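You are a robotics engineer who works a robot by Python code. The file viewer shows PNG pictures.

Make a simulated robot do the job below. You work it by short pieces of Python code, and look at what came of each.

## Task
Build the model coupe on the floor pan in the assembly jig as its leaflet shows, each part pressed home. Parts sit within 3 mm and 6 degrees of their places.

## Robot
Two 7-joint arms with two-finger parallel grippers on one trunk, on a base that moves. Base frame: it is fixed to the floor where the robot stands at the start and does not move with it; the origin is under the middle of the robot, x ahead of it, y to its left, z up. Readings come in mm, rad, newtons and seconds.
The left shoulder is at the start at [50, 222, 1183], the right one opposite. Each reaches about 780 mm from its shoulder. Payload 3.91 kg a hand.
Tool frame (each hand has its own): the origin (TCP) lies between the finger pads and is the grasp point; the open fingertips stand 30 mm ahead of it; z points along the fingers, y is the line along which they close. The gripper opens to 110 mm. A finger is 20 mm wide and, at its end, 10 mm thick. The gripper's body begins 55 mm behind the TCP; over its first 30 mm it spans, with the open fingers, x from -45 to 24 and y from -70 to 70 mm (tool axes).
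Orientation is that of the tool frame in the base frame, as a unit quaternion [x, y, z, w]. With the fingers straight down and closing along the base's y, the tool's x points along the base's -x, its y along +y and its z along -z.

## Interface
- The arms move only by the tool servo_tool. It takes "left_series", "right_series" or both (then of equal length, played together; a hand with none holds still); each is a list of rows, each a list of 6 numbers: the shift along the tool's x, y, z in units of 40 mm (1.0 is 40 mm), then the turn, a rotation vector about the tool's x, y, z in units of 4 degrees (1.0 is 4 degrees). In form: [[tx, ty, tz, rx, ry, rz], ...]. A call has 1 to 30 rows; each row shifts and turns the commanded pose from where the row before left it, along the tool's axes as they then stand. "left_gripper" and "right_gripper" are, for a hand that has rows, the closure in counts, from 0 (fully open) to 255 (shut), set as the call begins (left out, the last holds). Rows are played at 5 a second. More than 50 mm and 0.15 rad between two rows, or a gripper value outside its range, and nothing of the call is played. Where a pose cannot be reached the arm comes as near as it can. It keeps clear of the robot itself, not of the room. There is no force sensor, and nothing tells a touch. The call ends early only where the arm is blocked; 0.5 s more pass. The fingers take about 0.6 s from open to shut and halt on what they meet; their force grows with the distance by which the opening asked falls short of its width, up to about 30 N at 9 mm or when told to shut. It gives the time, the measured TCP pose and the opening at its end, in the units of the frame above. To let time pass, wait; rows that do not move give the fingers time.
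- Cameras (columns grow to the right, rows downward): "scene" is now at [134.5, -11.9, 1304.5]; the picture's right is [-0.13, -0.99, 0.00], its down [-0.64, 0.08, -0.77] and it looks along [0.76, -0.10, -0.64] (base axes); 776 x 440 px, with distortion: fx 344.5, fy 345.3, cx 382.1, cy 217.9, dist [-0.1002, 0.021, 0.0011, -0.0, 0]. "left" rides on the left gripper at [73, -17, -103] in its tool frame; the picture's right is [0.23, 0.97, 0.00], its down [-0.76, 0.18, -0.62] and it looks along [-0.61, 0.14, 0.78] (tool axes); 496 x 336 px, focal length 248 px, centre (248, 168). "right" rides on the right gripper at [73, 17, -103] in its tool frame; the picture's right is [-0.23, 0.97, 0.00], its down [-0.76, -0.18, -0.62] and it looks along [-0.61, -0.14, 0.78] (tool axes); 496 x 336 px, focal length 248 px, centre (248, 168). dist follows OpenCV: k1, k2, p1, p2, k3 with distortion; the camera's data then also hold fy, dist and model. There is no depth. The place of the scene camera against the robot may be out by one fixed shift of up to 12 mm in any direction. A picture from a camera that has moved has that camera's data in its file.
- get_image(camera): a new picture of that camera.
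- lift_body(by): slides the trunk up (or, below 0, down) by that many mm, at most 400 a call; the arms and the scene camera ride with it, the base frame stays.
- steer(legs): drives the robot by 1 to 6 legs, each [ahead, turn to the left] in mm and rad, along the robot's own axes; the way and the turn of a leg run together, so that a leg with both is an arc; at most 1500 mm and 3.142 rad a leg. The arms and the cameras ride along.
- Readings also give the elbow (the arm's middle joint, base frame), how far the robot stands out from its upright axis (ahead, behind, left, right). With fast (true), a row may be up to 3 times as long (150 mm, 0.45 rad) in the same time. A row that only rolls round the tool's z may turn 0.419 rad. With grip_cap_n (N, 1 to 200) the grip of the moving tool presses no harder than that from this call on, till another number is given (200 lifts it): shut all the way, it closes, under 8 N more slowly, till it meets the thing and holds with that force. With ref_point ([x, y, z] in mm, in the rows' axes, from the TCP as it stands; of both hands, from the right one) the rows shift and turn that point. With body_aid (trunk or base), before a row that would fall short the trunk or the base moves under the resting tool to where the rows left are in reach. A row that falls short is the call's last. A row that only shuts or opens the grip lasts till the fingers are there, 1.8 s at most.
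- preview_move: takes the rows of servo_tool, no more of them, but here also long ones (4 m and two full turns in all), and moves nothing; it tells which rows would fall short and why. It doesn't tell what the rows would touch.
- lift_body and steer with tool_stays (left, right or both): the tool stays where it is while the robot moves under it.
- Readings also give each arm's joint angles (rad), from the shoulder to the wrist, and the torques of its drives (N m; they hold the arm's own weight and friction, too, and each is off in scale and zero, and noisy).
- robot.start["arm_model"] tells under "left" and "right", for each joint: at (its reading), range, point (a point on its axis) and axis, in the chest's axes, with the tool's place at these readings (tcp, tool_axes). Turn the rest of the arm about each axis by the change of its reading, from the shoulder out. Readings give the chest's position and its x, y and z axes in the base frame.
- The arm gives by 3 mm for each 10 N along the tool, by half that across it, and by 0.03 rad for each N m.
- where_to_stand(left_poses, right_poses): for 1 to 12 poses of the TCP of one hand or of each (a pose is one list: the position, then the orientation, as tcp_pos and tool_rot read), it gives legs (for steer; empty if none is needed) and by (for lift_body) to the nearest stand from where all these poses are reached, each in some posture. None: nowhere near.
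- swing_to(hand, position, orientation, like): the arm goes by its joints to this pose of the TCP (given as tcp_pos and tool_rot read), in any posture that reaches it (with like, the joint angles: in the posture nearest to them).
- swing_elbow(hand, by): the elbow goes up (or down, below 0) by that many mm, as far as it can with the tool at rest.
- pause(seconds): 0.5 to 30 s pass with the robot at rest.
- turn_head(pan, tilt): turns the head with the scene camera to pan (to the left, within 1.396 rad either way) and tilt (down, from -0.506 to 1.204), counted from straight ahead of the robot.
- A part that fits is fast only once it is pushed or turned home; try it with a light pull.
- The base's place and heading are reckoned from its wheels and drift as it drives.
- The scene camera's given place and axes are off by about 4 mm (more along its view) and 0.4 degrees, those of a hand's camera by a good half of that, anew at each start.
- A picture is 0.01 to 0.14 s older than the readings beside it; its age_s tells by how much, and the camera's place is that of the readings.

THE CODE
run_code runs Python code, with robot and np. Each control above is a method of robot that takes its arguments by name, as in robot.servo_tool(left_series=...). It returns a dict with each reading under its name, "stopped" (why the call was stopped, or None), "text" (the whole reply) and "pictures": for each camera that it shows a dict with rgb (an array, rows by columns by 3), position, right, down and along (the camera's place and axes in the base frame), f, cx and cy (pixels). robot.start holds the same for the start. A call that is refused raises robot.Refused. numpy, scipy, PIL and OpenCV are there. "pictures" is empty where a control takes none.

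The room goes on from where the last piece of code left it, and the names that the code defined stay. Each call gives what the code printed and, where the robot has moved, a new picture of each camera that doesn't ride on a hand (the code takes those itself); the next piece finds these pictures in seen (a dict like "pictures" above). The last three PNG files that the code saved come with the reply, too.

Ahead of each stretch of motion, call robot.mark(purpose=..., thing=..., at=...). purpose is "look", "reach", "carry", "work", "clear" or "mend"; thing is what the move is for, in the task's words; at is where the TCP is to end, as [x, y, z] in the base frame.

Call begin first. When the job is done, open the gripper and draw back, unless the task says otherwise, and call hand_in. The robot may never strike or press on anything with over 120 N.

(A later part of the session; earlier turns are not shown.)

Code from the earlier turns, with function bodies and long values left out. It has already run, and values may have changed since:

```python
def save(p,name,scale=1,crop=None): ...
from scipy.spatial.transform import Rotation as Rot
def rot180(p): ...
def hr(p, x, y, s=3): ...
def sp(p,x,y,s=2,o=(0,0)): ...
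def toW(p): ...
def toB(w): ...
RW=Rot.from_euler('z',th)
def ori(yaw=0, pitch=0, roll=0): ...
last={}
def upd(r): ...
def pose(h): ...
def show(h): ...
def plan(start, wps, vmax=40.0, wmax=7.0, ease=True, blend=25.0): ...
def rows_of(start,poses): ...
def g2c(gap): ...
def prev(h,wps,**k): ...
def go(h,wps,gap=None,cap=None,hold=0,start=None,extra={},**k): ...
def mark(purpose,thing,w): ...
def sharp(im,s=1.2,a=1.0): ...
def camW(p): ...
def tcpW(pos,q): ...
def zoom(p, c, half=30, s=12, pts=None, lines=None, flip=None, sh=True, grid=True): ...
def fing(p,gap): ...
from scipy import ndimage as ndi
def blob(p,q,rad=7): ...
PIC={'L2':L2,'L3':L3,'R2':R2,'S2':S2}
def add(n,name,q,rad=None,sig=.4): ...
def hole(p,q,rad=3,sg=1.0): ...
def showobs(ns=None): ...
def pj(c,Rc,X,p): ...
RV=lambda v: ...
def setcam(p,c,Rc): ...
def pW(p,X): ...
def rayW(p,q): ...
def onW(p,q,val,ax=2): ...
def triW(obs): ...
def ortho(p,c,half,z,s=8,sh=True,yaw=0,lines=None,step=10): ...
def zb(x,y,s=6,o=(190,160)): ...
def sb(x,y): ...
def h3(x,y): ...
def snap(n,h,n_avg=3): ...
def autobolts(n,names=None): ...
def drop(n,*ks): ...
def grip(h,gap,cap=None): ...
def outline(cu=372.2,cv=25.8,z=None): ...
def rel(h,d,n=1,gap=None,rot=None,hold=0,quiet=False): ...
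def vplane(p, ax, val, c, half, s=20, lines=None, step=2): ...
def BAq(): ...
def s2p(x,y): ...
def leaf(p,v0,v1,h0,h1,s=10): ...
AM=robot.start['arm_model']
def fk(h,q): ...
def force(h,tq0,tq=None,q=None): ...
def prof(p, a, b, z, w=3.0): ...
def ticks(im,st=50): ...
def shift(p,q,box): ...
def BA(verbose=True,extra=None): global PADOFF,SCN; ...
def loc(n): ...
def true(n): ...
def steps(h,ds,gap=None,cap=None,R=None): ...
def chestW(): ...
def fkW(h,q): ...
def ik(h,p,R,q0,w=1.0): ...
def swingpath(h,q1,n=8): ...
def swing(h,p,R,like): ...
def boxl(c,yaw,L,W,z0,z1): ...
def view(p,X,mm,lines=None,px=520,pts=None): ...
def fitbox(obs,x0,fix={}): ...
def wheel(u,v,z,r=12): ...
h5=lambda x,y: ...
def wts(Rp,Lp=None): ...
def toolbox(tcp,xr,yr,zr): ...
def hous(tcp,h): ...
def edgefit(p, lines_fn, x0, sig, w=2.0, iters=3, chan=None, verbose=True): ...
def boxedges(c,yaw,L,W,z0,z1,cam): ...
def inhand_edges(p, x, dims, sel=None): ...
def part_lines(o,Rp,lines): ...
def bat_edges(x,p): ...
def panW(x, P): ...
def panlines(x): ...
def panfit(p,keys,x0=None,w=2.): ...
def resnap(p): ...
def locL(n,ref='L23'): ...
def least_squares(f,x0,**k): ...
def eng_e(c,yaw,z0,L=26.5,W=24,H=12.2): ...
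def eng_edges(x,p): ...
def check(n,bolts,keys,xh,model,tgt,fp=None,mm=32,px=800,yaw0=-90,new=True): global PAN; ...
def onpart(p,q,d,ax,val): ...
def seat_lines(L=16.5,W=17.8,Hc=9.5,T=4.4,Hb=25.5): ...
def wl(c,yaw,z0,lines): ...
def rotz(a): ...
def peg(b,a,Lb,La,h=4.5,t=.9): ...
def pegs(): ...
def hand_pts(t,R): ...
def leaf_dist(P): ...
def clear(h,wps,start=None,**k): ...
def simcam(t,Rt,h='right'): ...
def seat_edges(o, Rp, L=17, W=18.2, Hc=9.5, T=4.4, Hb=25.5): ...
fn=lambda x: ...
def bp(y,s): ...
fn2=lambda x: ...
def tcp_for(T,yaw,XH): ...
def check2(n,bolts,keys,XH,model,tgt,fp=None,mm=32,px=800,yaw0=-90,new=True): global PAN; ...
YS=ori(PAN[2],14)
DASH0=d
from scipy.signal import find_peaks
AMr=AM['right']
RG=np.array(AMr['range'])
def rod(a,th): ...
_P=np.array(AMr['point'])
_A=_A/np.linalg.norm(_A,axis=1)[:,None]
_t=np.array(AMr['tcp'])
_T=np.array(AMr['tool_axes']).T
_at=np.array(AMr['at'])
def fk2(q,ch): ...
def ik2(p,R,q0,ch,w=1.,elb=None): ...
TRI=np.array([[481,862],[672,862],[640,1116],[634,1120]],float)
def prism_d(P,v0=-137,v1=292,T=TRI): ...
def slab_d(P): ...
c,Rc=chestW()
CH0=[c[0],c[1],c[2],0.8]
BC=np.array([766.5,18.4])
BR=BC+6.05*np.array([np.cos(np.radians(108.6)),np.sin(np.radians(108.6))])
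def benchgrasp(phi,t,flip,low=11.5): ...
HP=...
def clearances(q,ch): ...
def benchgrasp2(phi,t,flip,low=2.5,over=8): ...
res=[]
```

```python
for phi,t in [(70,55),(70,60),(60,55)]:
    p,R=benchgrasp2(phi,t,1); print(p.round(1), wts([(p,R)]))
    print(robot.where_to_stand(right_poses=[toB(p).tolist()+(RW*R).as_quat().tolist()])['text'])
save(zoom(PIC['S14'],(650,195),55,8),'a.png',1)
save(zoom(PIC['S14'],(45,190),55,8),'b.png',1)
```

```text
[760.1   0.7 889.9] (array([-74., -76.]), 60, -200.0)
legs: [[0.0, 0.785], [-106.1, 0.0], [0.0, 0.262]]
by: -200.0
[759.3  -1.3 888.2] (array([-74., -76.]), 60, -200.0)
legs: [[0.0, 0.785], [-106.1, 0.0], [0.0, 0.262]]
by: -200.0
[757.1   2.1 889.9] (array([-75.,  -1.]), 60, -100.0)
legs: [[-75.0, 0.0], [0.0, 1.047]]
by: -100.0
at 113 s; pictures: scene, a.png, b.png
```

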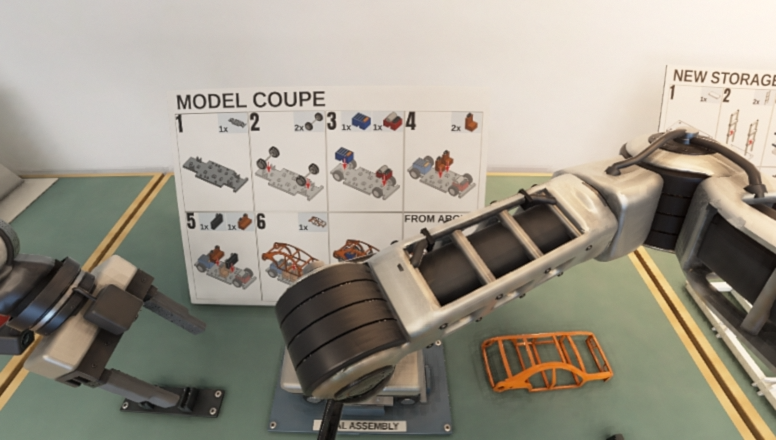

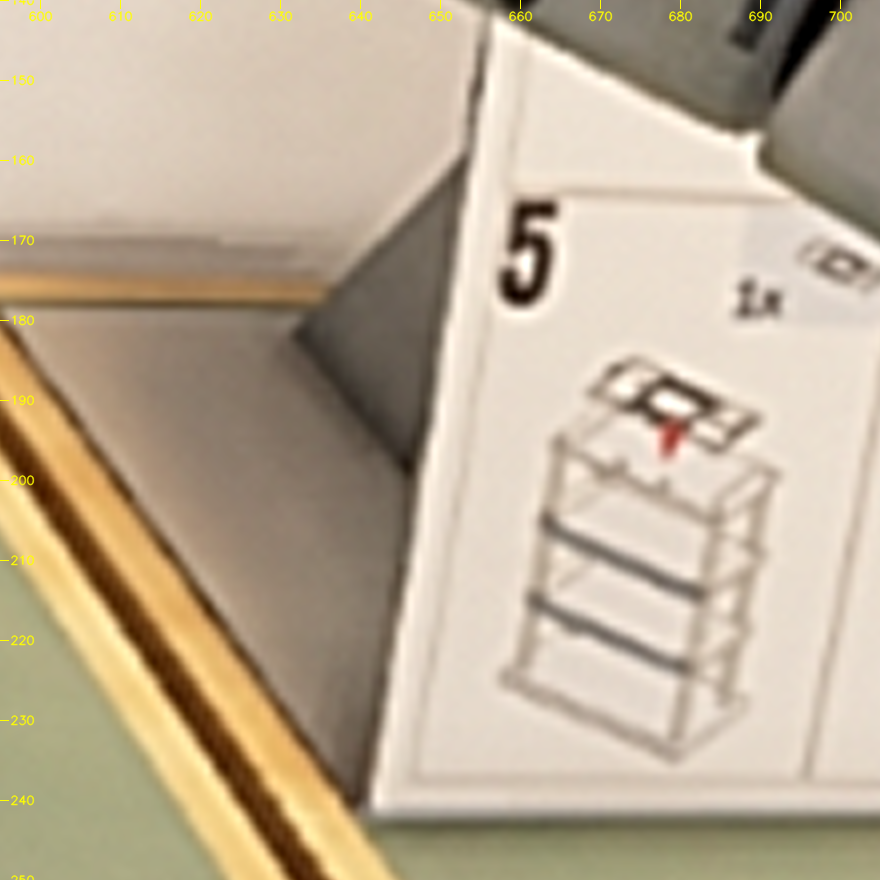

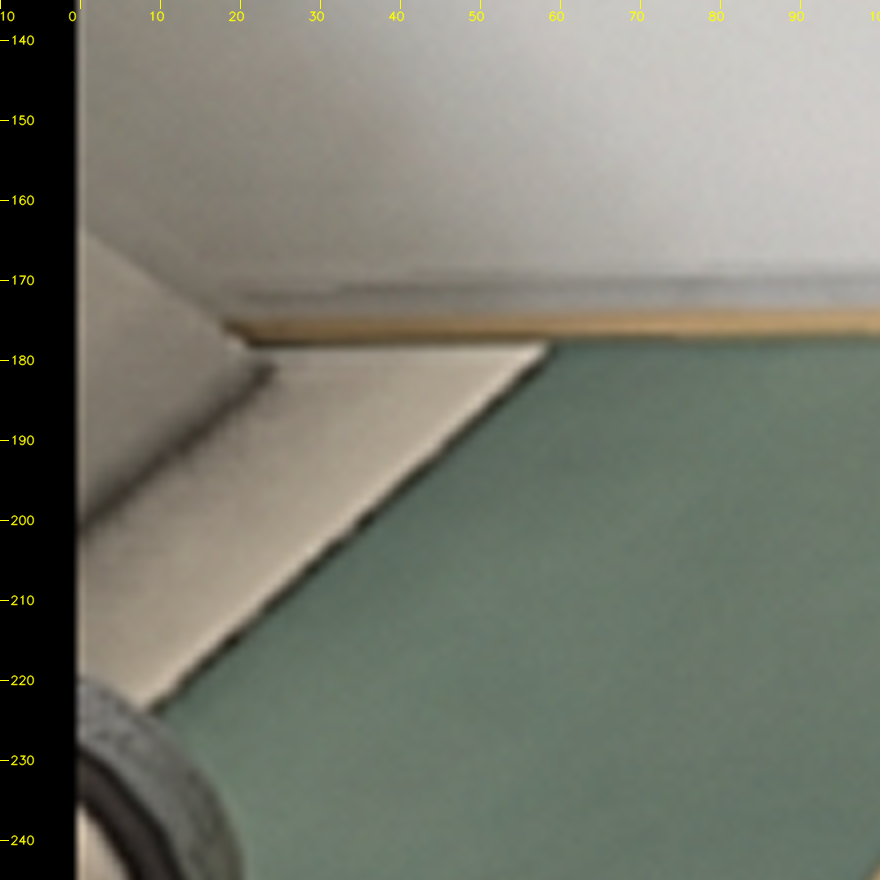

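```python
s=PIC['S14']
for nm,q in [('plate rear-left',(594,178.5)),('plate front-left',(640.5,241)),('strut rear',(631.5,182)),('strut base',(646,199))]: print(nm,onW(s,q,865,2).round(0))
v=onW(s,(631.5,182),865,2)[1]; print('strut slope pt',onW(s,(653,159),v,1).round(0))
for nm,q in [('L plate rear-right',(58,178.5)),('L strut rear',(24,181.5))]: print(nm,onW(s,q,865,2).round(0))
res=[]
for v0 in (0,-44,-76,-150):
  for th in (45,60):
    for dz in (-100,-200):
      ch=[0,v0,1187+dz,th]
      for phi,t in ((70,55),(68,60)):
          for el in (1050,960):
            p,R=benchgrasp2(phi,t,1)
            q,e=ik2(p,R,np.array([1.3,1.3,-1.2,1.3,1.9,-.7,2.3]),ch,elb=el,w=.3)
            if e<2:
                cl=clearances(q,ch); print(v0,th,dz,phi,t,{k:round(v) for k,v in cl.items()},q.round(2),fk2(q,ch)[0][3].round(0))
```

```text
, 'wall': 18, 'table': 11} [ 0.38  1.07 -0.04  1.13  1.8  -0.98  2.16] [ 428. -255.  960.]
0 45 -200 70 55 {'slab': 13, 'prism': 6, 'wall': 13, 'table': 19} [ 2.28  1.32 -2.49  1.14  2.65 -0.81  2.04] [ 448. -269. 1031.]
0 45 -200 70 55 {'slab': 21, 'prism': 6, 'wall': 13, 'table': 19} [ 1.08  1.35 -0.88  1.14  2.06 -1.01  2.29] [ 450. -271.  960.]
0 45 -200 68 60 {'slab': 22, 'prism': 3, 'wall': 18, 'table': 11} [ 2.29  1.38 -2.49  1.2   2.69 -0.72  1.99] [ 441. -283. 1020.]
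0 45 -200 68 60 {'slab': 28, 'prism': 3, 'wall': 18, 'table': 11} [ 0.95  1.4  -0.82  1.2   2.18 -0.87  2.24] [ 441. -285.  960.]
0 60 -100 70 55 {'slab': 7, 'prism': 6, 'wall': 13, 'table': 19} [ 2.02  1.83 -2.16  1.22  2.4  -0.81  1.95] [ 445. -257. 1050.]
0 60 -100 70 55 {'slab': 2, 'prism': 6, 'wall': 13, 'table': 19} [ 2.78  2.07 -2.34  1.22  1.75 -1.13  2.17] [ 433. -230.  961.]
0 60 -100 68 60 {'slab': 14, 'prism': 3, 'wall': 18, 'table': 11} [ 1.96  1.86 -2.16  1.25  2.57 -0.72  1.83] [ 439. -264. 1050.]
0 60 -100 68 60 {'slab': 10, 'prism': 3, 'wall': 18, 'table': 11} [ 2.67  2.09 -2.31  1.25  1.88 -1.01  2.12] [ 423. -243.  960.]
0 60 -200 70 55 {'slab': 5, 'prism': 6, 'wall': 13, 'table': 19} [ 0.77  1.89 -1.08  1.27  2.78 -0.81  1.92] [ 443. -253. 1049.]
0 60 -200 70 55 {'slab': 16, 'prism': 6, 'wall': 13, 'table': 19} [ 1.97  1.84 -1.77  1.27  2.12 -1.03  2.25] [ 444. -260.  961.]
0 60 -200 68 60 {'slab': 15, 'prism': 3, 'wall': 18, 'table': 11} [ 1.03  1.9  -1.29  1.32  2.78 -0.74  1.89] [ 436. -266. 1031.]
0 60 -200 68 60 {'slab': 23, 'prism': 3, 'wall': 18, 'table': 11} [ 1.89  1.88 -1.76  1.32  2.23 -0.91  2.19] [ 434. -271.  960.]
-44 45 -100 70 55 {'slab': 21, 'prism': 6, 'wall': 13, 'table': 19} [ 1.18  1.26 -1.34  1.09  2.35 -0.71  2.07] [ 462. -289. 1050.]
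-44 45 -100 70 55 {'slab': 17, 'prism': 6, 'wall': 13, 'table': 19} [ 0.6   0.99 -0.18  1.08  1.6  -1.06  2.26] [ 445. -262.  961.]
-44 45 -100 68 60 {'slab': 28, 'prism': 3, 'wall': 18, 'table': 11} [ 1.15  1.3  -1.37  1.14  2.53 -0.6   1.95] [ 457. -299. 1050.]
-44 45 -100 68 60 {'slab': 26, 'prism': 3, 'wall': 18, 'table': 11} [ 0.51  1.03 -0.19  1.14  1.74 -0.91  2.23] [ 438. -279.  960.]
-44 45 -200 70 55 {'slab': 20, 'prism': 6, 'wall': 13, 'table': 19} [ 2.21  1.21 -2.49  1.14  2.72 -0.72  2.06] [ 459. -287. 1044.]
-44 45 -200 70 55 {'slab': 30, 'prism': 6, 'wall': 13, 'table': 19} [ 1.21  1.27 -1.01  1.14  2.   -0.95  2.37] [ 461. -292.  960.]
-44 45 -200 68 60 {'slab': 29, 'prism': 3, 'wall': 18, 'table': 11} [ 2.22  1.27 -2.49  1.21  2.78 -0.62  2.  ] [ 454. -301. 1035.]
-44 45 -200 68 60 {'slab': 38, 'prism': 3, 'wall': 18, 'table': 11} [ 1.15  1.33 -1.02  1.21  2.11 -0.81  2.33] [ 454. -307.  960.]
-44 60 -100 70 55 {'slab': 18, 'prism': 6, 'wall': 13, 'table': 19} [ 2.18  1.77 -2.32  1.25  2.34 -0.73  2.05] [ 459. -284. 1051.]
-44 60 -100 70 55 {'slab': 20, 'prism': 6, 'wall': 14, 'table': 19} [ 2.57  1.88 -2.49  1.26  2.04 -0.85  2.18] [ 451. -281. 1012.]
-44 60 -100 68 60 {'slab': 25, 'prism': 3, 'wall': 18, 'table': 11} [ 2.08  1.79 -2.28  1.29  2.51 -0.63  1.92] [ 453. -292. 1050.]
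-44 60 -100 68 60 {'slab': 23, 'prism': 3, 'wall': 18, 'table': 11} [ 2.79  2.06 -2.47  1.29  1.83 -0.93  2.21] [ 435. -272.  960.]
-44 60 -200 70 55 {'slab': 17, 'prism': 6, 'wall': 13, 'table': 19} [ 0.58  1.85 -0.88  1.3   2.73 -0.73  2.01] [ 456. -280. 1049.]
-44 60 -200 70 55 {'slab': 28, 'prism': 6, 'wall': 13, 'table': 19} [ 2.1   1.77 -1.91  1.3   2.06 -0.96  2.34] [ 458. -287.  961.]
-44 60 -200 68 60 {'slab': 26, 'prism': 3, 'wall': 18, 'table': 11} [ 0.81  1.85 -1.09  1.36  2.78 -0.65  1.95] [ 450. -292. 1038.]
-44 60 -200 68 60 {'slab': 34, 'prism': 3, 'wall': 18, 'table': 11} [ 1.98  1.81 -1.86  1.36  2.16 -0.83  2.29] [ 448. -299.  961.]
-76 45 -100 70 55 {'slab': 26, 'prism': 6, 'wall': 13, 'table': 19} [ 1.25  1.19 -1.41  1.07  2.32 -0.68  2.13] [ 470. -302. 1050.]
-76 45 -100 70 55 {'slab': 23, 'prism': 6, 'wall': 13, 'table': 19} [ 0.69  0.94 -0.26  1.07  1.56 -1.03  2.31] [ 451. -275.  961.]
-76 45 -100 68 60 {'slab': 32, 'prism': 3, 'wall': 18, 'table': 11} [ 1.23  1.23 -1.45  1.12  2.49 -0.56  2.01] [ 465. -313. 1050.]
-76 45 -100 68 60 {'slab': 32, 'prism': 3, 'wall': 18, 'table': 11} [ 0.61  0.99 -0.3   1.12  1.7  -0.88  2.29] [ 445. -293.  961.]
-76 45 -200 70 55 {'slab': 24, 'prism': 6, 'wall': 13, 'table': 19} [ 2.15  1.14 -2.45  1.12  2.75 -0.68  2.08] [ 467. -298. 1049.]
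-76 45 -200 70 55 {'slab': 36, 'prism': 6, 'wall': 13, 'table': 19} [ 1.27  1.21 -1.08  1.12  1.96 -0.93  2.42] [ 469. -305.  960.]
-76 45 -200 68 60 {'slab': 33, 'prism': 3, 'wall': 18, 'table': 11} [ 2.13  1.2  -2.41  1.2   2.78 -0.57  2.03] [ 463. -313. 1038.]
-76 45 -200 68 60 {'slab': 43, 'prism': 3, 'wall': 18, 'table': 11} [ 1.24  1.26 -1.11  1.2   2.06 -0.78  2.4 ] [ 463. -321.  960.]
-76 60 -100 70 55 {'slab': 25, 'prism': 6, 'wall': 13, 'table': 19} [ 2.3   1.7  -2.49  1.26  2.35 -0.66  2.09] [ 470. -300. 1057.]
-76 60 -100 70 55 {'slab': 25, 'prism': 6, 'wall': 14, 'table': 19} [ 2.31  1.7  -2.49  1.26  2.35 -0.66  2.1 ] [ 469. -300. 1057.]
-76 60 -100 68 60 {'slab': 31, 'prism': 3, 'wall': 18, 'table': 11} [ 2.25  1.74 -2.46  1.3   2.47 -0.57  1.99] [ 463. -309. 1051.]
-76 60 -100 68 60 {'slab': 31, 'prism': 3, 'wall': 18, 'table': 11} [ 2.31  1.76 -2.49  1.3   2.42 -0.58  2.02] [ 462. -310. 1046.]
-76 60 -200 70 55 {'slab': 24, 'prism': 6, 'wall': 13, 'table': 19} [ 0.38  1.82 -0.67  1.31  2.69 -0.68  2.08] [ 466. -297. 1049.]
-76 60 -200 70 55 {'slab': 35, 'prism': 6, 'wall': 13, 'table': 19} [ 2.3   1.72 -2.12  1.31  2.02 -0.92  2.41] [ 468. -304.  961.]
-76 60 -200 68 60 {'slab': 31, 'prism': 3, 'wall': 18, 'table': 11} [ 0.58  1.82 -0.87  1.37  2.78 -0.58  1.99] [ 460. -308. 1042.]
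-76 60 -200 68 60 {'slab': 41, 'prism': 3, 'wall': 18, 'table': 11} [ 2.1   1.76 -1.99  1.37  2.11 -0.78  2.37] [ 459. -316.  961.]
-150 45 -100 70 55 {'slab': 33, 'prism': 6, 'wall': 13, 'table': 19} [ 1.35  1.01 -1.52  0.97  2.26 -0.62  2.24] [ 484. -322. 1050.]
-150 45 -100 70 55 {'slab': 31, 'prism': 6, 'wall': 13, 'table': 19} [ 0.86  0.79 -0.38  0.97  1.42 -0.99  2.38] [ 462. -294.  961.]
-150 45 -100 68 60 {'slab': 40, 'prism': 3, 'wall': 18, 'table': 11} [ 1.34  1.05 -1.58  1.04  2.43 -0.48  2.13] [ 482. -334. 1049.]
-150 45 -100 68 60 {'slab': 41, 'prism': 3, 'wall': 18, 'table': 11} [ 0.81  0.86 -0.47  1.04  1.57 -0.82  2.38] [ 459. -316.  961.]
-150 45 -200 70 55 {'slab': 32, 'prism': 6, 'wall': 13, 'table': 19} [ 1.99  0.97 -2.32  1.03  2.75 -0.61  2.17] [ 481. -318. 1049.]
-150 45 -200 70 55 {'slab': 44, 'prism': 6, 'wall': 13, 'table': 19} [ 1.37  1.02 -1.15  1.03  1.86 -0.88  2.52] [ 485. -326.  960.]
-150 45 -200 68 60 {'slab': 41, 'prism': 3, 'wall': 18, 'table': 11} [ 1.98  1.03 -2.29  1.12  2.78 -0.5   2.12] [ 479. -334. 1041.]
-150 45 -200 68 60 {'slab': 51, 'prism': 3, 'wall': 18, 'table': 11} [ 1.35  1.09 -1.23  1.11  1.94 -0.72  2.52] [ 481. -344.  960.]
-150 60 -100 70 55 {'slab': 37, 'prism': 6, 'wall': 13, 'table': 19} [ 0.54  1.44 -0.69  1.22  2.2  -0.59  2.29] [ 491. -330. 1051.]
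-150 60 -100 70 55 {'slab': 37, 'prism': 6, 'wall': 13, 'table': 19} [ 0.22  1.09  0.15  1.22  1.56 -0.94  2.44] [ 472. -309.  960.]
-150 60 -100 68 60 {'slab': 42, 'prism': 3, 'wall': 18, 'table': 11} [ 0.29  1.46 -0.51  1.27  2.36 -0.46  2.16] [ 487. -340. 1051.]
-150 60 -100 68 60 {'slab': 44, 'prism': 3, 'wall': 18, 'table': 11} [ 0.09  1.11  0.19  1.27  1.66 -0.79  2.42] [ 465. -325.  960.]
-150 60 -200 70 55 {'slab': 43, 'prism': 7, 'wall': 13, 'table': 19} [ 2.45  1.5  -2.49  1.27  2.18 -0.72  2.45] [ 491. -337. 1003.]
-150 60 -200 70 55 {'slab': 47, 'prism': 6, 'wall': 13, 'table': 19} [ 0.52  1.46 -0.34  1.27  1.9  -0.86  2.56] [ 491. -334.  961.]
-150 60 -200 68 60 {'slab': 41, 'prism': 3, 'wall': 18, 'table': 11} [-0.16  1.81 -0.16  1.34  2.76 -0.46  2.1 ] [ 484. -337. 1049.]
-150 60 -200 68 60 {'slab': 51, 'prism': 3, 'wall': 18, 'table': 11} [ 1.37  1.57 -1.38  1.34  2.14 -0.62  2.47] [ 485. -350.  987.]
at 113 s; pictures: none, as the robot has not moved
```

```python
for nm,q in [('plate rear-left',(594,178.5)),('plate front-left',(640.5,241)),('strut rear',(631.5,182)),('strut base',(646,199))]: print(nm,onW(s,q,865,2).round(0))
v=onW(s,(631.5,182),865,2)[1]; print('strut slope pt',onW(s,(653,159),v,1).round(0))
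for nm,q in [('L plate rear-right',(58,178.5)),('L strut rear',(24,181.5))]: print(nm,onW(s,q,865,2).round(0))
out={}
for u in (700,730,760,790):
    for v in (-400,-280,-150,0,120):
        r=wts([(np.array([u,v,905.]),ori(0,0))])
        print(u,v,r if isinstance(r,tuple) else r[:40])
```

```text
plate rear-left [ 796. -462.  865.]
plate front-left [ 610. -466.  865.]
strut rear [ 786. -545.  865.]
strut base [ 729. -546.  865.]
strut slope pt [ 767. -545.  938.]
L plate rear-right [800. 753. 865.]
L strut rear [791. 837. 865.]
700 -400 (array([ -74., -151.]), 30, -100.0)
700 -280 (array([ -74., -151.]), 61, -200.0)
700 -150 (array([-75.,  -1.]), 60, -100.0)
700 0 (array([-76.,  74.]), 61, -100.0)
700 120 (array([-76., 149.]), 60, -100.0)
730 -400 (array([ -74., -151.]), 61, -200.0)
730 -280 (array([ -74., -151.]), 61, -200.0)
730 -150 (array([-75.,  -1.]), 60, -100.0)
730 0 (array([-76.,  74.]), 61, -100.0)
730 120 (array([-76., 149.]), 60, -100.0)
760 -400 legs: None
by: None
760 -280 (array([ -74., -151.]), 61, -200.0)
760 -150 (array([-75.,  -1.]), 60, -100.0)
760 0 (array([-76.,  74.]), 61, -100.0)
760 120 (array([-76., 149.]), 60, -100.0)
790 -400 legs: None
by: None
790 -280 legs: None
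by: None
790 -150 legs: None
by: None
790 0 legs: None
by: None
790 120 legs: None
by: None
at 113 s; pictures: scene
```

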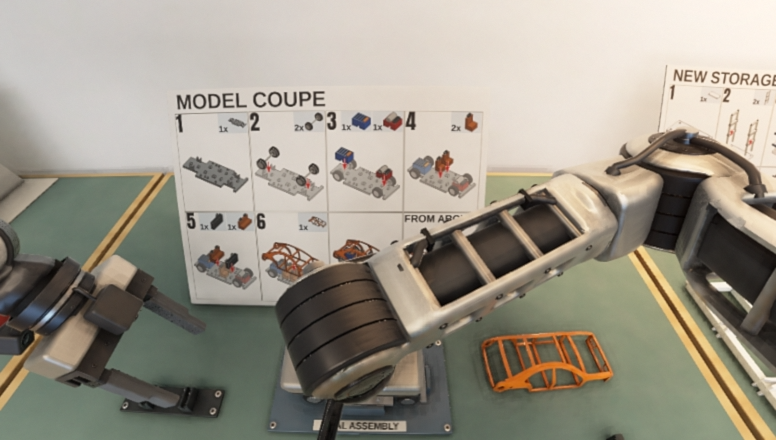

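```python
print(robot.start.get('stands out'))
save(np.hstack([rot180(PIC['L38']),rot180(PIC['L23'])]),'a.png',2)
st=robot.start['pictures']
save(np.hstack([st['left']['rgb'][::-1,::-1],st['right']['rgb'][::-1,::-1]]),'b.png',2)
save(np.hstack([rot180(PIC['R17']),rot180(PIC['R25'])]),'c.png',2)
```

```text
[444.0, 293.0, 384.0, 541.0]
at 113 s; pictures: a.png, b.png, c.png
```

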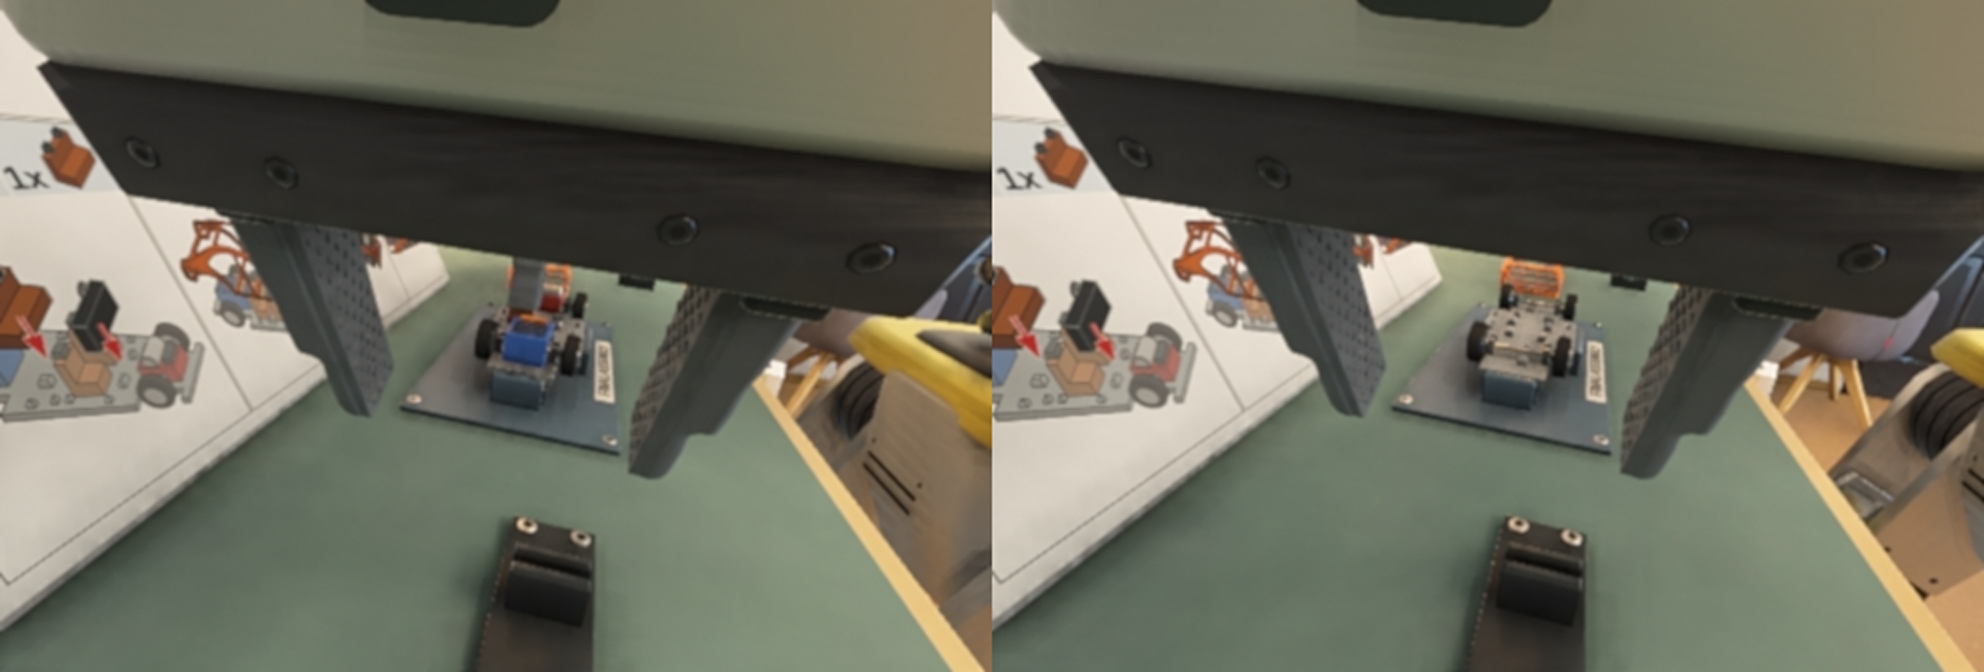

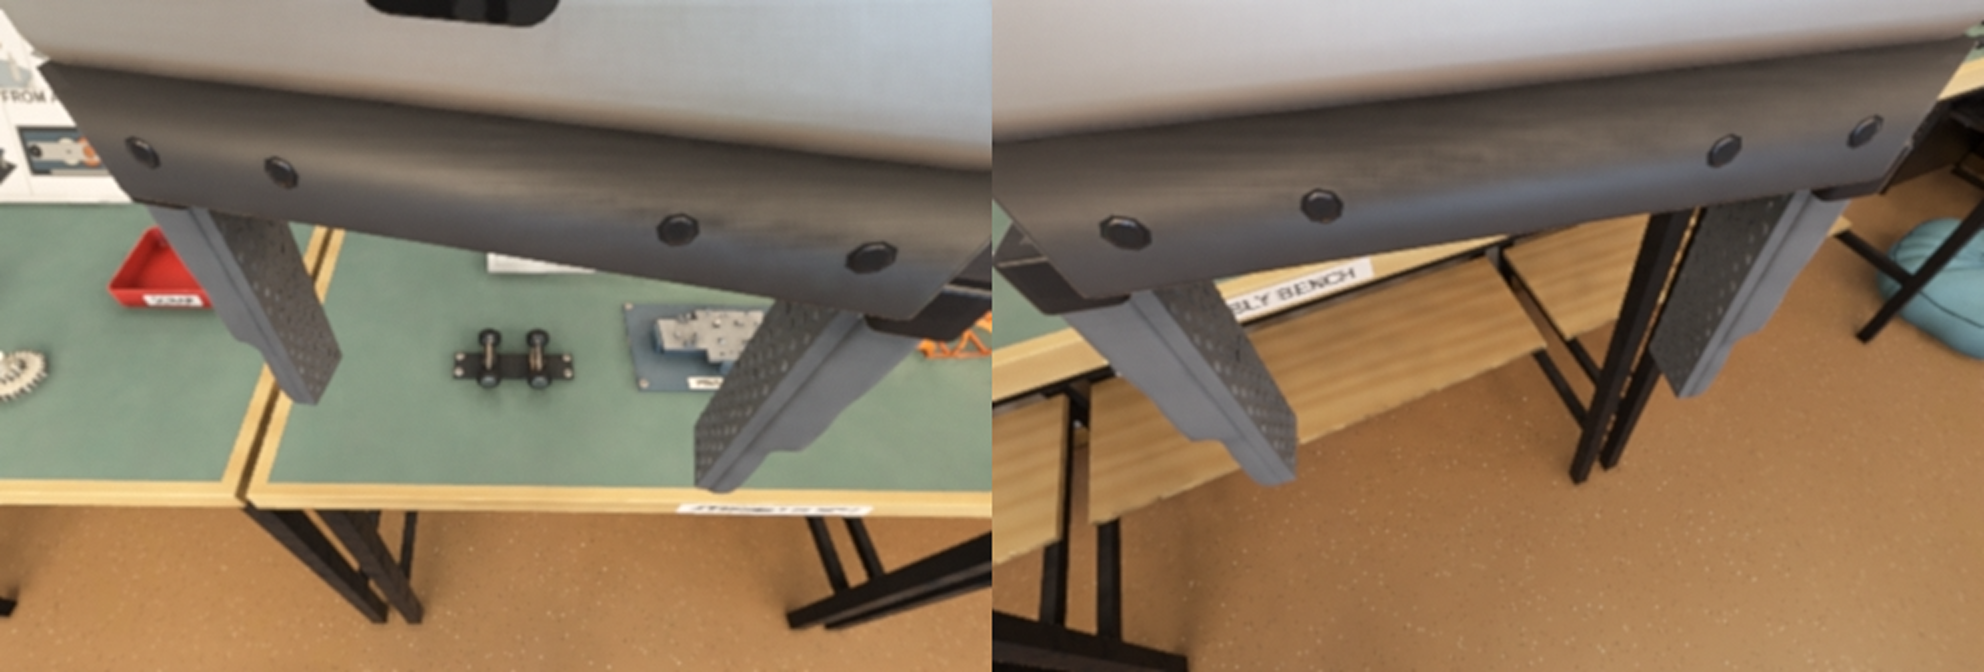

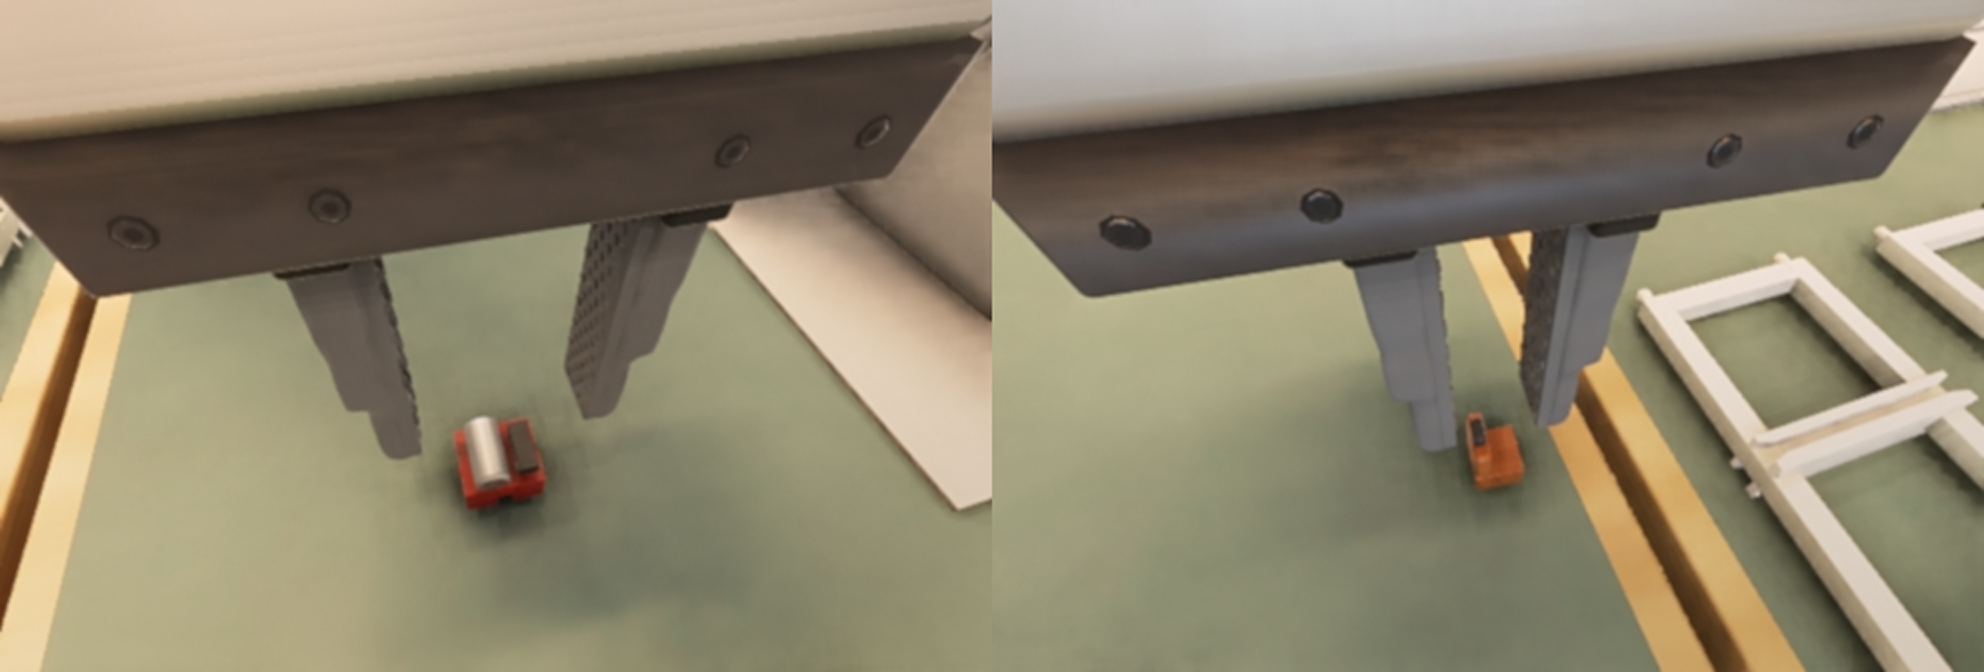

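```python
p0=pose('right')[0]
GD=ori(91.3,0)
hovD=np.array([281.5,-266,952.])
wps=[(p0+[-8,0,45],YS),(np.array([352,-70,985]),ori(25,10)),(np.array([358,-200,980]),ori(70,8)),(hovD+[80,0,0],ori(91.3,8))]
print(prev('right',wps))
q=np.array(last['right_joint angles'])
for w in wps: q,e=ik2(w[0],w[1],q,CH0,w=.5); print(q.round(2),round(e,1),fk2(q,CH0)[0][3].round(0))
ch=[CH0[0]-80]+CH0[1:]
q,e=ik2(np.array([279.8,-261,899.5]),GD,q,ch,w=.5); print(q.round(2),round(e,1),fk2(q,ch)[0][3].round(0))
for w in [(np.array([330,-150,975]),GD),(np.array([372,0,960]),ori(89.3)),(np.array([372,0,922]),ori(89.3))]:
    q,e=ik2(w[0],w[1],q,ch,w=.5); print(q.round(2),round(e,1),fk2(q,ch)[0][3].round(0))
```

```text
right hand would fall short: row 9, 10, 11, 12, 13, 14, 15 (row 9: joint 4 at its end (1 is at the shoulder); short by 19.0 mm and 0.105 rad; another posture of the arm reaches the last pose; with body_aid the robot looks for a place from which the rows are in reach)
[ 1.45  0.12 -1.59  2.21  1.24 -1.73  2.09] 0.0 [ 426. -235. 1149.]
[ 1.4   0.56 -1.48  2.43  1.31 -1.66  1.42] 2.3 [ 391. -362. 1143.]
[ 0.77  1.07 -0.77  2.43  1.44 -1.76 -0.01] 15.2 [ 253. -475. 1084.]
[ 0.64  1.43 -0.8   2.41  1.47 -1.44 -0.65] 0.0 [ 178. -515. 1149.]
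[ 0.59  1.27 -0.93  2.39  1.17 -1.54 -0.54] 0.0 [ 121. -502. 1106.]
[ 1.    0.75 -1.01  2.24  1.32 -1.93 -0.25] 0.0 [ 251. -411. 1069.]
[ 1.1   0.23 -1.18  1.81  1.17 -1.92 -0.12] 0.0 [ 317. -268. 1059.]
[ 1.05  0.25 -1.24  1.79  1.1  -1.84 -0.15] 0.0 [ 308. -273. 1044.]
at 113 s; pictures: scene
```

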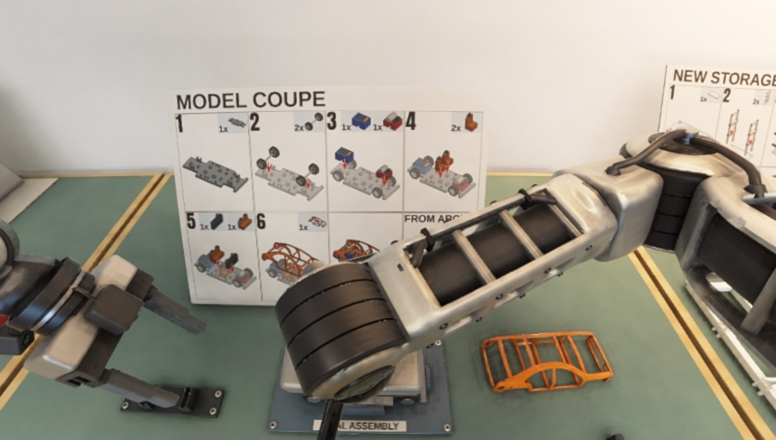

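```python
hovD=np.array([283,-267,950.])
def mk(p0): return [(p0+[-6,0,42],YS),(np.array([378,-65,982]),ori(22,6)),(np.array([392,-185,972]),ori(66,3)),(hovD+[82,0,0],ori(91.3,7))]
txt=prev('right',mk(pose('right')[0])); print(txt)
if txt.startswith('every'):
    mark('clear','seat',p0+[-6,0,40])
    steps('right',[[0,0,-2.2]],R=YS)
    grip('right',15)
    mark('reach','dashboard',[279.8,-261,899.5])
    p0=pose('right')[0]
    L=plan(pose('right'),mk(p0)); rows=rows_of(pose('right'),L); print(len(rows))
    go('right',mk(p0))
    s=snap('S15','scene'); save(view(s,[372,26,890],110,px=900),'b.png',1)
    p=snap('R42','right'); save(rot180(p),'a.png',2)
```

```text
every row is in reach
right W [353.532  24.316 929.2  ] yaw -0.52 pitch 14.09 roll -0.01 gap 4.3 stopped None t 113.6 q [1.382, 0.136, -1.707, 2.157, 1.107, -1.656, 2.051] elb [ 419.901 -241.442 1120.8  ]
   asked [ 0.   0.  -2.2] moved [1.4 0.8 0.5] tq [11.18, -1.47, 3.77, 1.54, 0.2, 0.26, 0.05]
right W [351.321  22.254 927.8  ] yaw -0.40 pitch 14.09 roll -0.03 gap 15.4 stopped None t 114.2 q [1.382, 0.134, -1.709, 2.159, 1.107, -1.656, 2.054] elb [ 419.901 -241.442 1120.8  ]
16
right W [ 362.646 -265.577  950.9  ] yaw 90.98 pitch 7.27 roll 0.02 gap 15.4 stopped None t 117.9 q [1.388, 1.449, -1.574, 2.405, 1.494, -1.363, -0.627] elb [ 187.439 -513.673 1173.1  ]
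   err [-2.354  1.423  0.9  ] [ 0.272  0.027 -0.319] rows 16 tq [7.63, 1.92, 3.52, 0.18, 0.07, 0.01, -0.01]
at 118 s; pictures: scene, b.png, a.png
```

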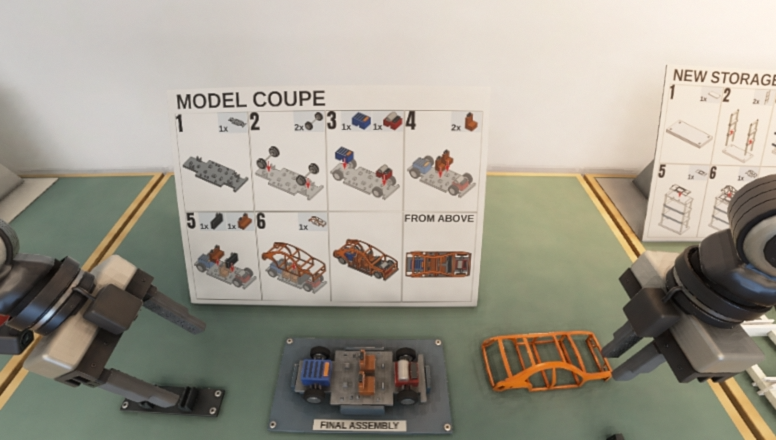

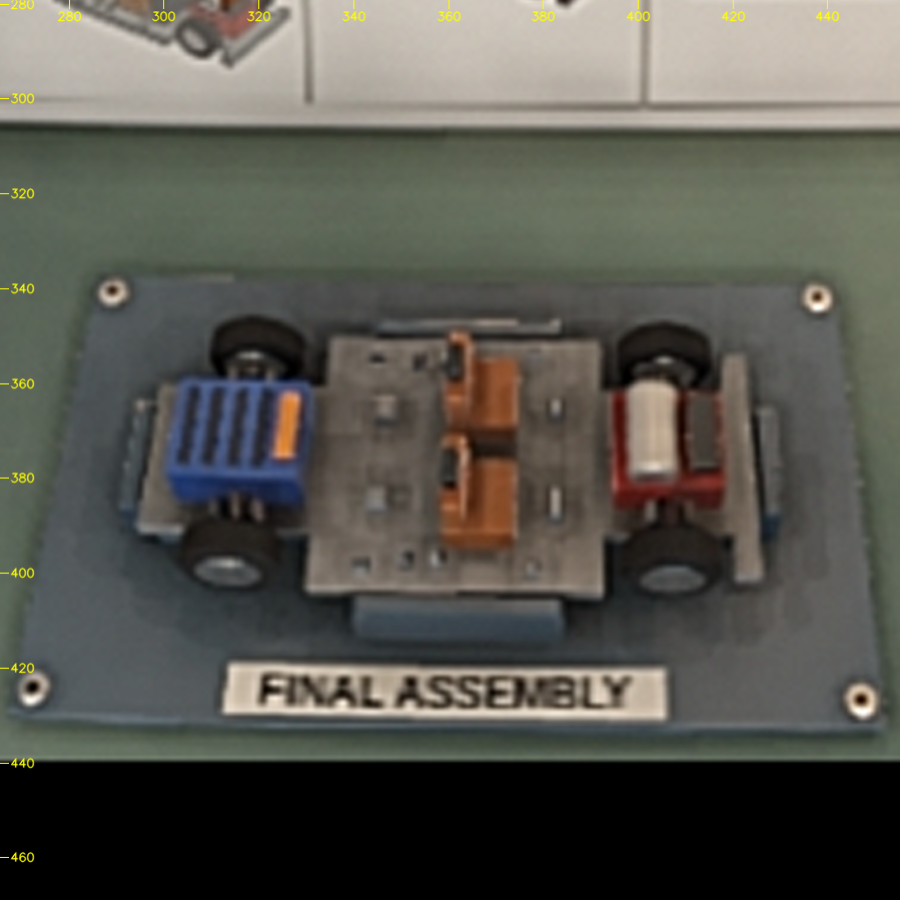

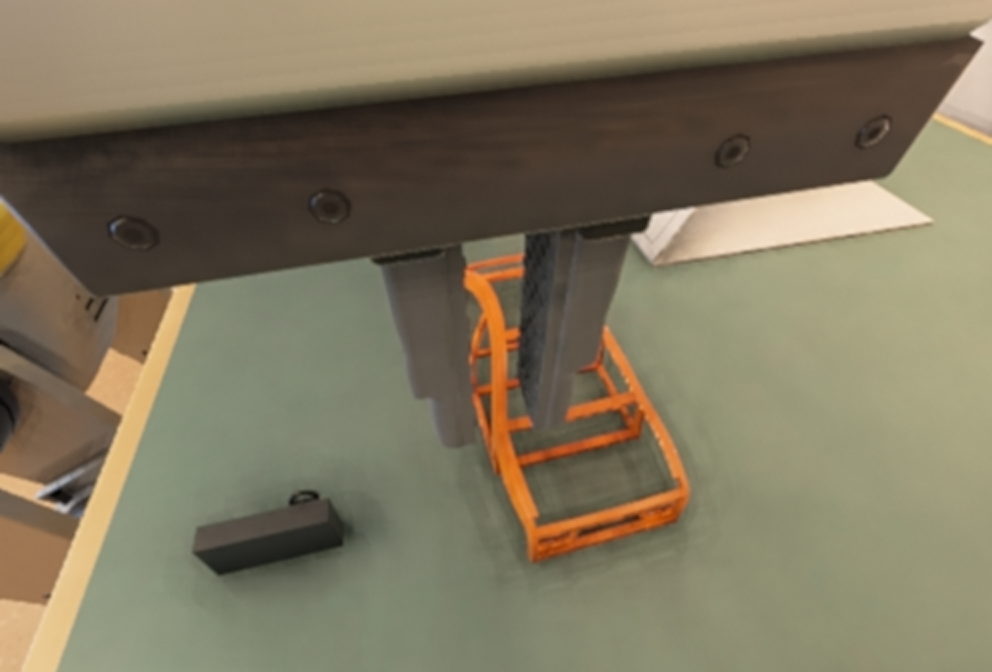

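```python
mark('reach','dashboard',[279.8,-261,899.5])
upd(robot.steer(legs=[[-80,0]])); show('right'); show('left'); print(chestW()[0],chestW()[1].as_euler('ZYX',degrees=True))
p=snap('R43','right'); s=snap('S16','scene')
autobolts('S16',['jBL','jBR','jFL','jFR']); loc('S16')
Ld=boxl((DASH0['u'],DASH0['v']),DASH0['yaw'],8.6,43.5,862,882.8)
save(np.hstack([view(PIC[n],[280,-261,872],36,Ld,px=700) for n in ['R42','R43']]),'a.png',1)
save(rot180(p),'b.png',2)
```

```text
right W [ 281.928 -267.473  951.5  ] yaw 90.82 pitch 7.02 roll -0.02 gap 15.4 stopped None t 119.2 q [1.388, 1.449, -1.574, 2.403, 1.492, -1.363, -0.625] elb [ 109.315 -517.695 1175.7  ]
left W [285.868 234.177 945.   ] yaw -90.30 pitch 31.95 roll 0.06 gap 74.2 stopped None t 119.2 q [1.325, 1.527, -1.634, 2.288, 1.826, -0.991, -0.986] elb [  72.565  516.235 1173.4  ]
[  -2.995   -2.807 1184.3  ] [ 0.567 -0.029 -0.001]
jBL [-0.35  0.22]; jBR [-0.35 -0.05]; jFL [-0.25  0.3 ]; jFR [0.02 0.01]; 
S16 dpose [ 0.18  0.17 -0.34  0.01  0.08  0.09] res [ 0.  -0.   0.1  0.   0.   0.  -0.1 -0. ]
at 119 s; pictures: scene, a.png, b.png
```

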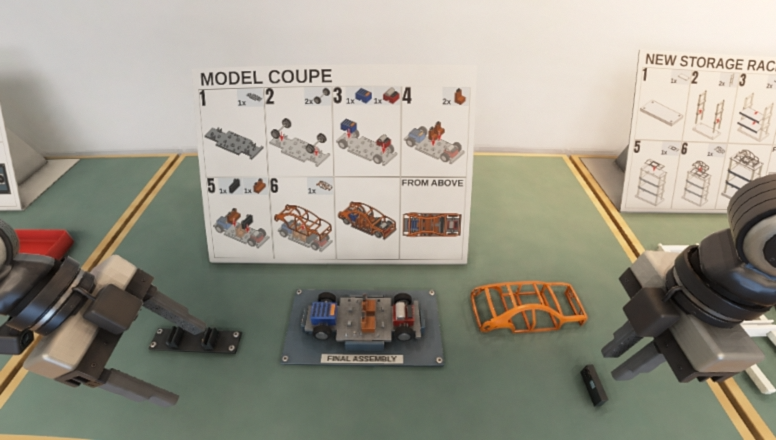

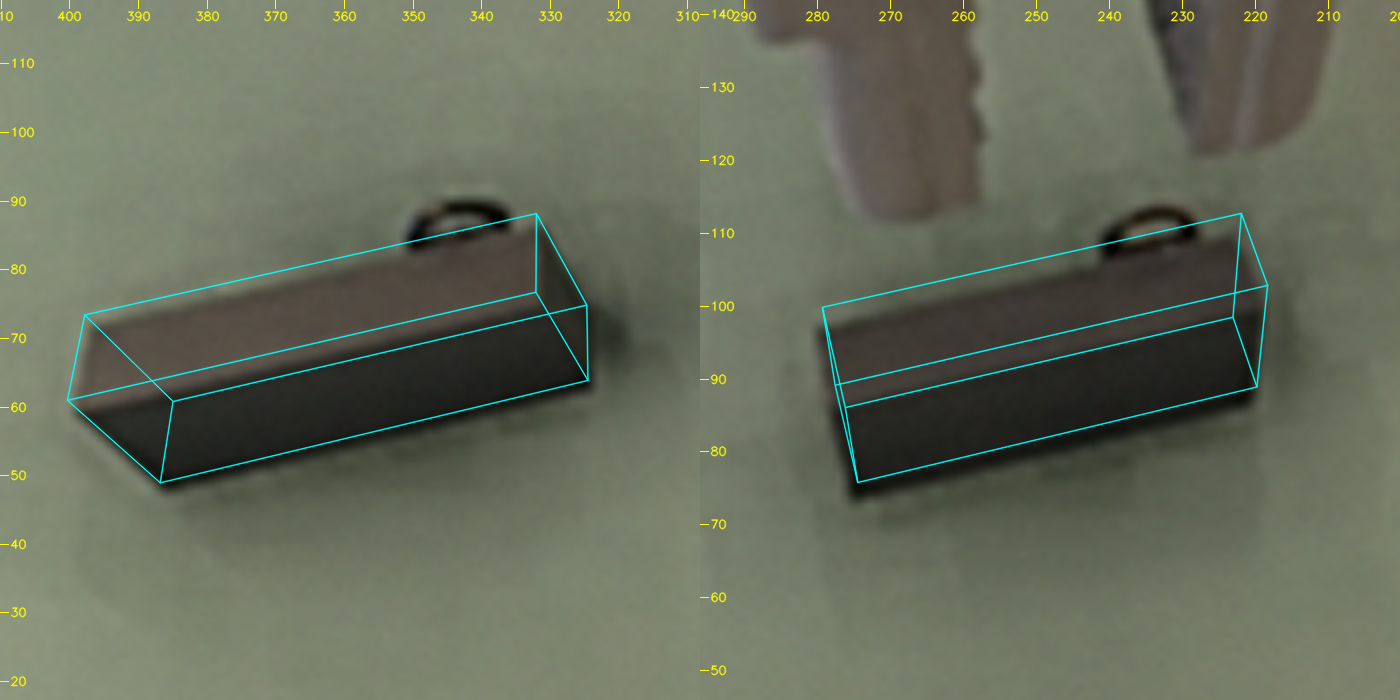

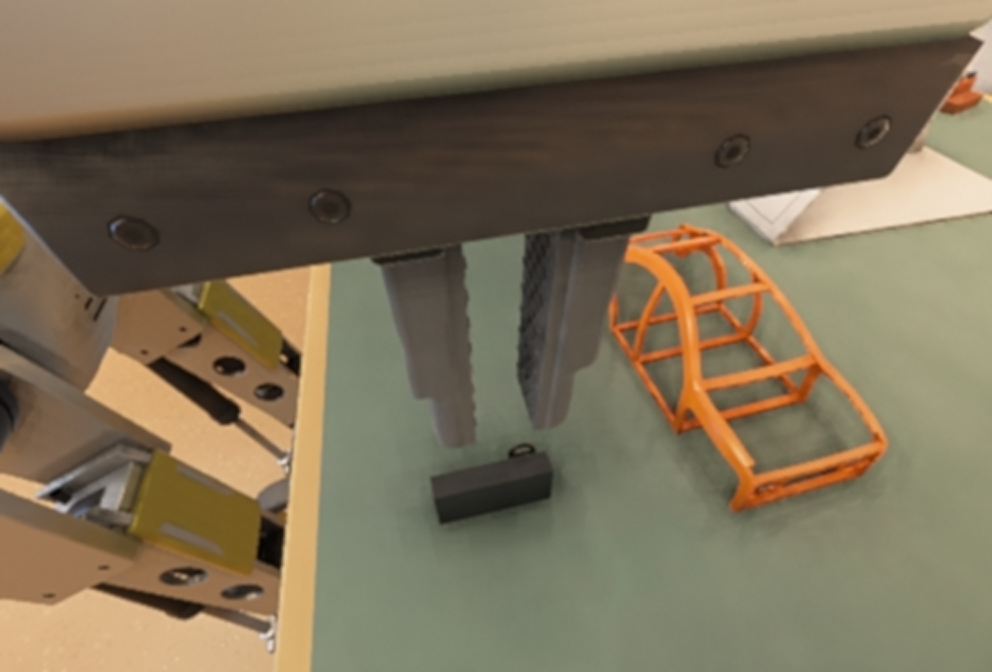

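```python
def dash_edges(o,Rp,L=8.6,W=43.5,H=20.8,sel=None):
    E=[([L/2,-W/2,0],[L/2,W/2,0]),([L/2,-W/2,H],[L/2,W/2,H]),([-L/2,-W/2,H],[-L/2,0,H]),([L/2,-W/2,H],[-L/2,-W/2,H]),([L/2,W/2,H],[-L/2,W/2,H]),([L/2,-W/2,0],[L/2,-W/2,H]),([L/2,W/2,0],[L/2,W/2,H])]
    return [(o+Rp.apply(a),o+Rp.apply(b)) for i,(a,b) in enumerate(E) if sel is None or i in sel]
for n,sel,x0 in [('R42',(0,1,2,3,5,6),[279.8,-261.8,-88.7]),('R43',None,[279.5,-262.8,-88.7])]:
    fn=lambda x:dash_edges(np.array([x[0],x[1],862]),Rot.from_euler('z',x[2],degrees=True),*x[3:],sel=sel)
    x=edgefit(PIC[n],fn,x0+[8.6,43.5,20.8],np.array([2,2,2,1,1,1.]))
DASH1=x
save(view(PIC['R43'],[280,-261,872],30,boxl(x[:2],x[2],x[3],x[4],862,862+x[5]),px=900),'a.png',1)
save(zoom(PIC['R43'],(20,288),24,16),'b.png',1)
```

```text
fit [ 280.75 -262.12  -88.82    8.79   44.18   20.35] n 31 rms px 0.07
fit [ 278.84 -262.94  -88.68    8.83   43.52   20.43] n 30 rms px 0.05
at 119 s; pictures: a.png, b.png
```

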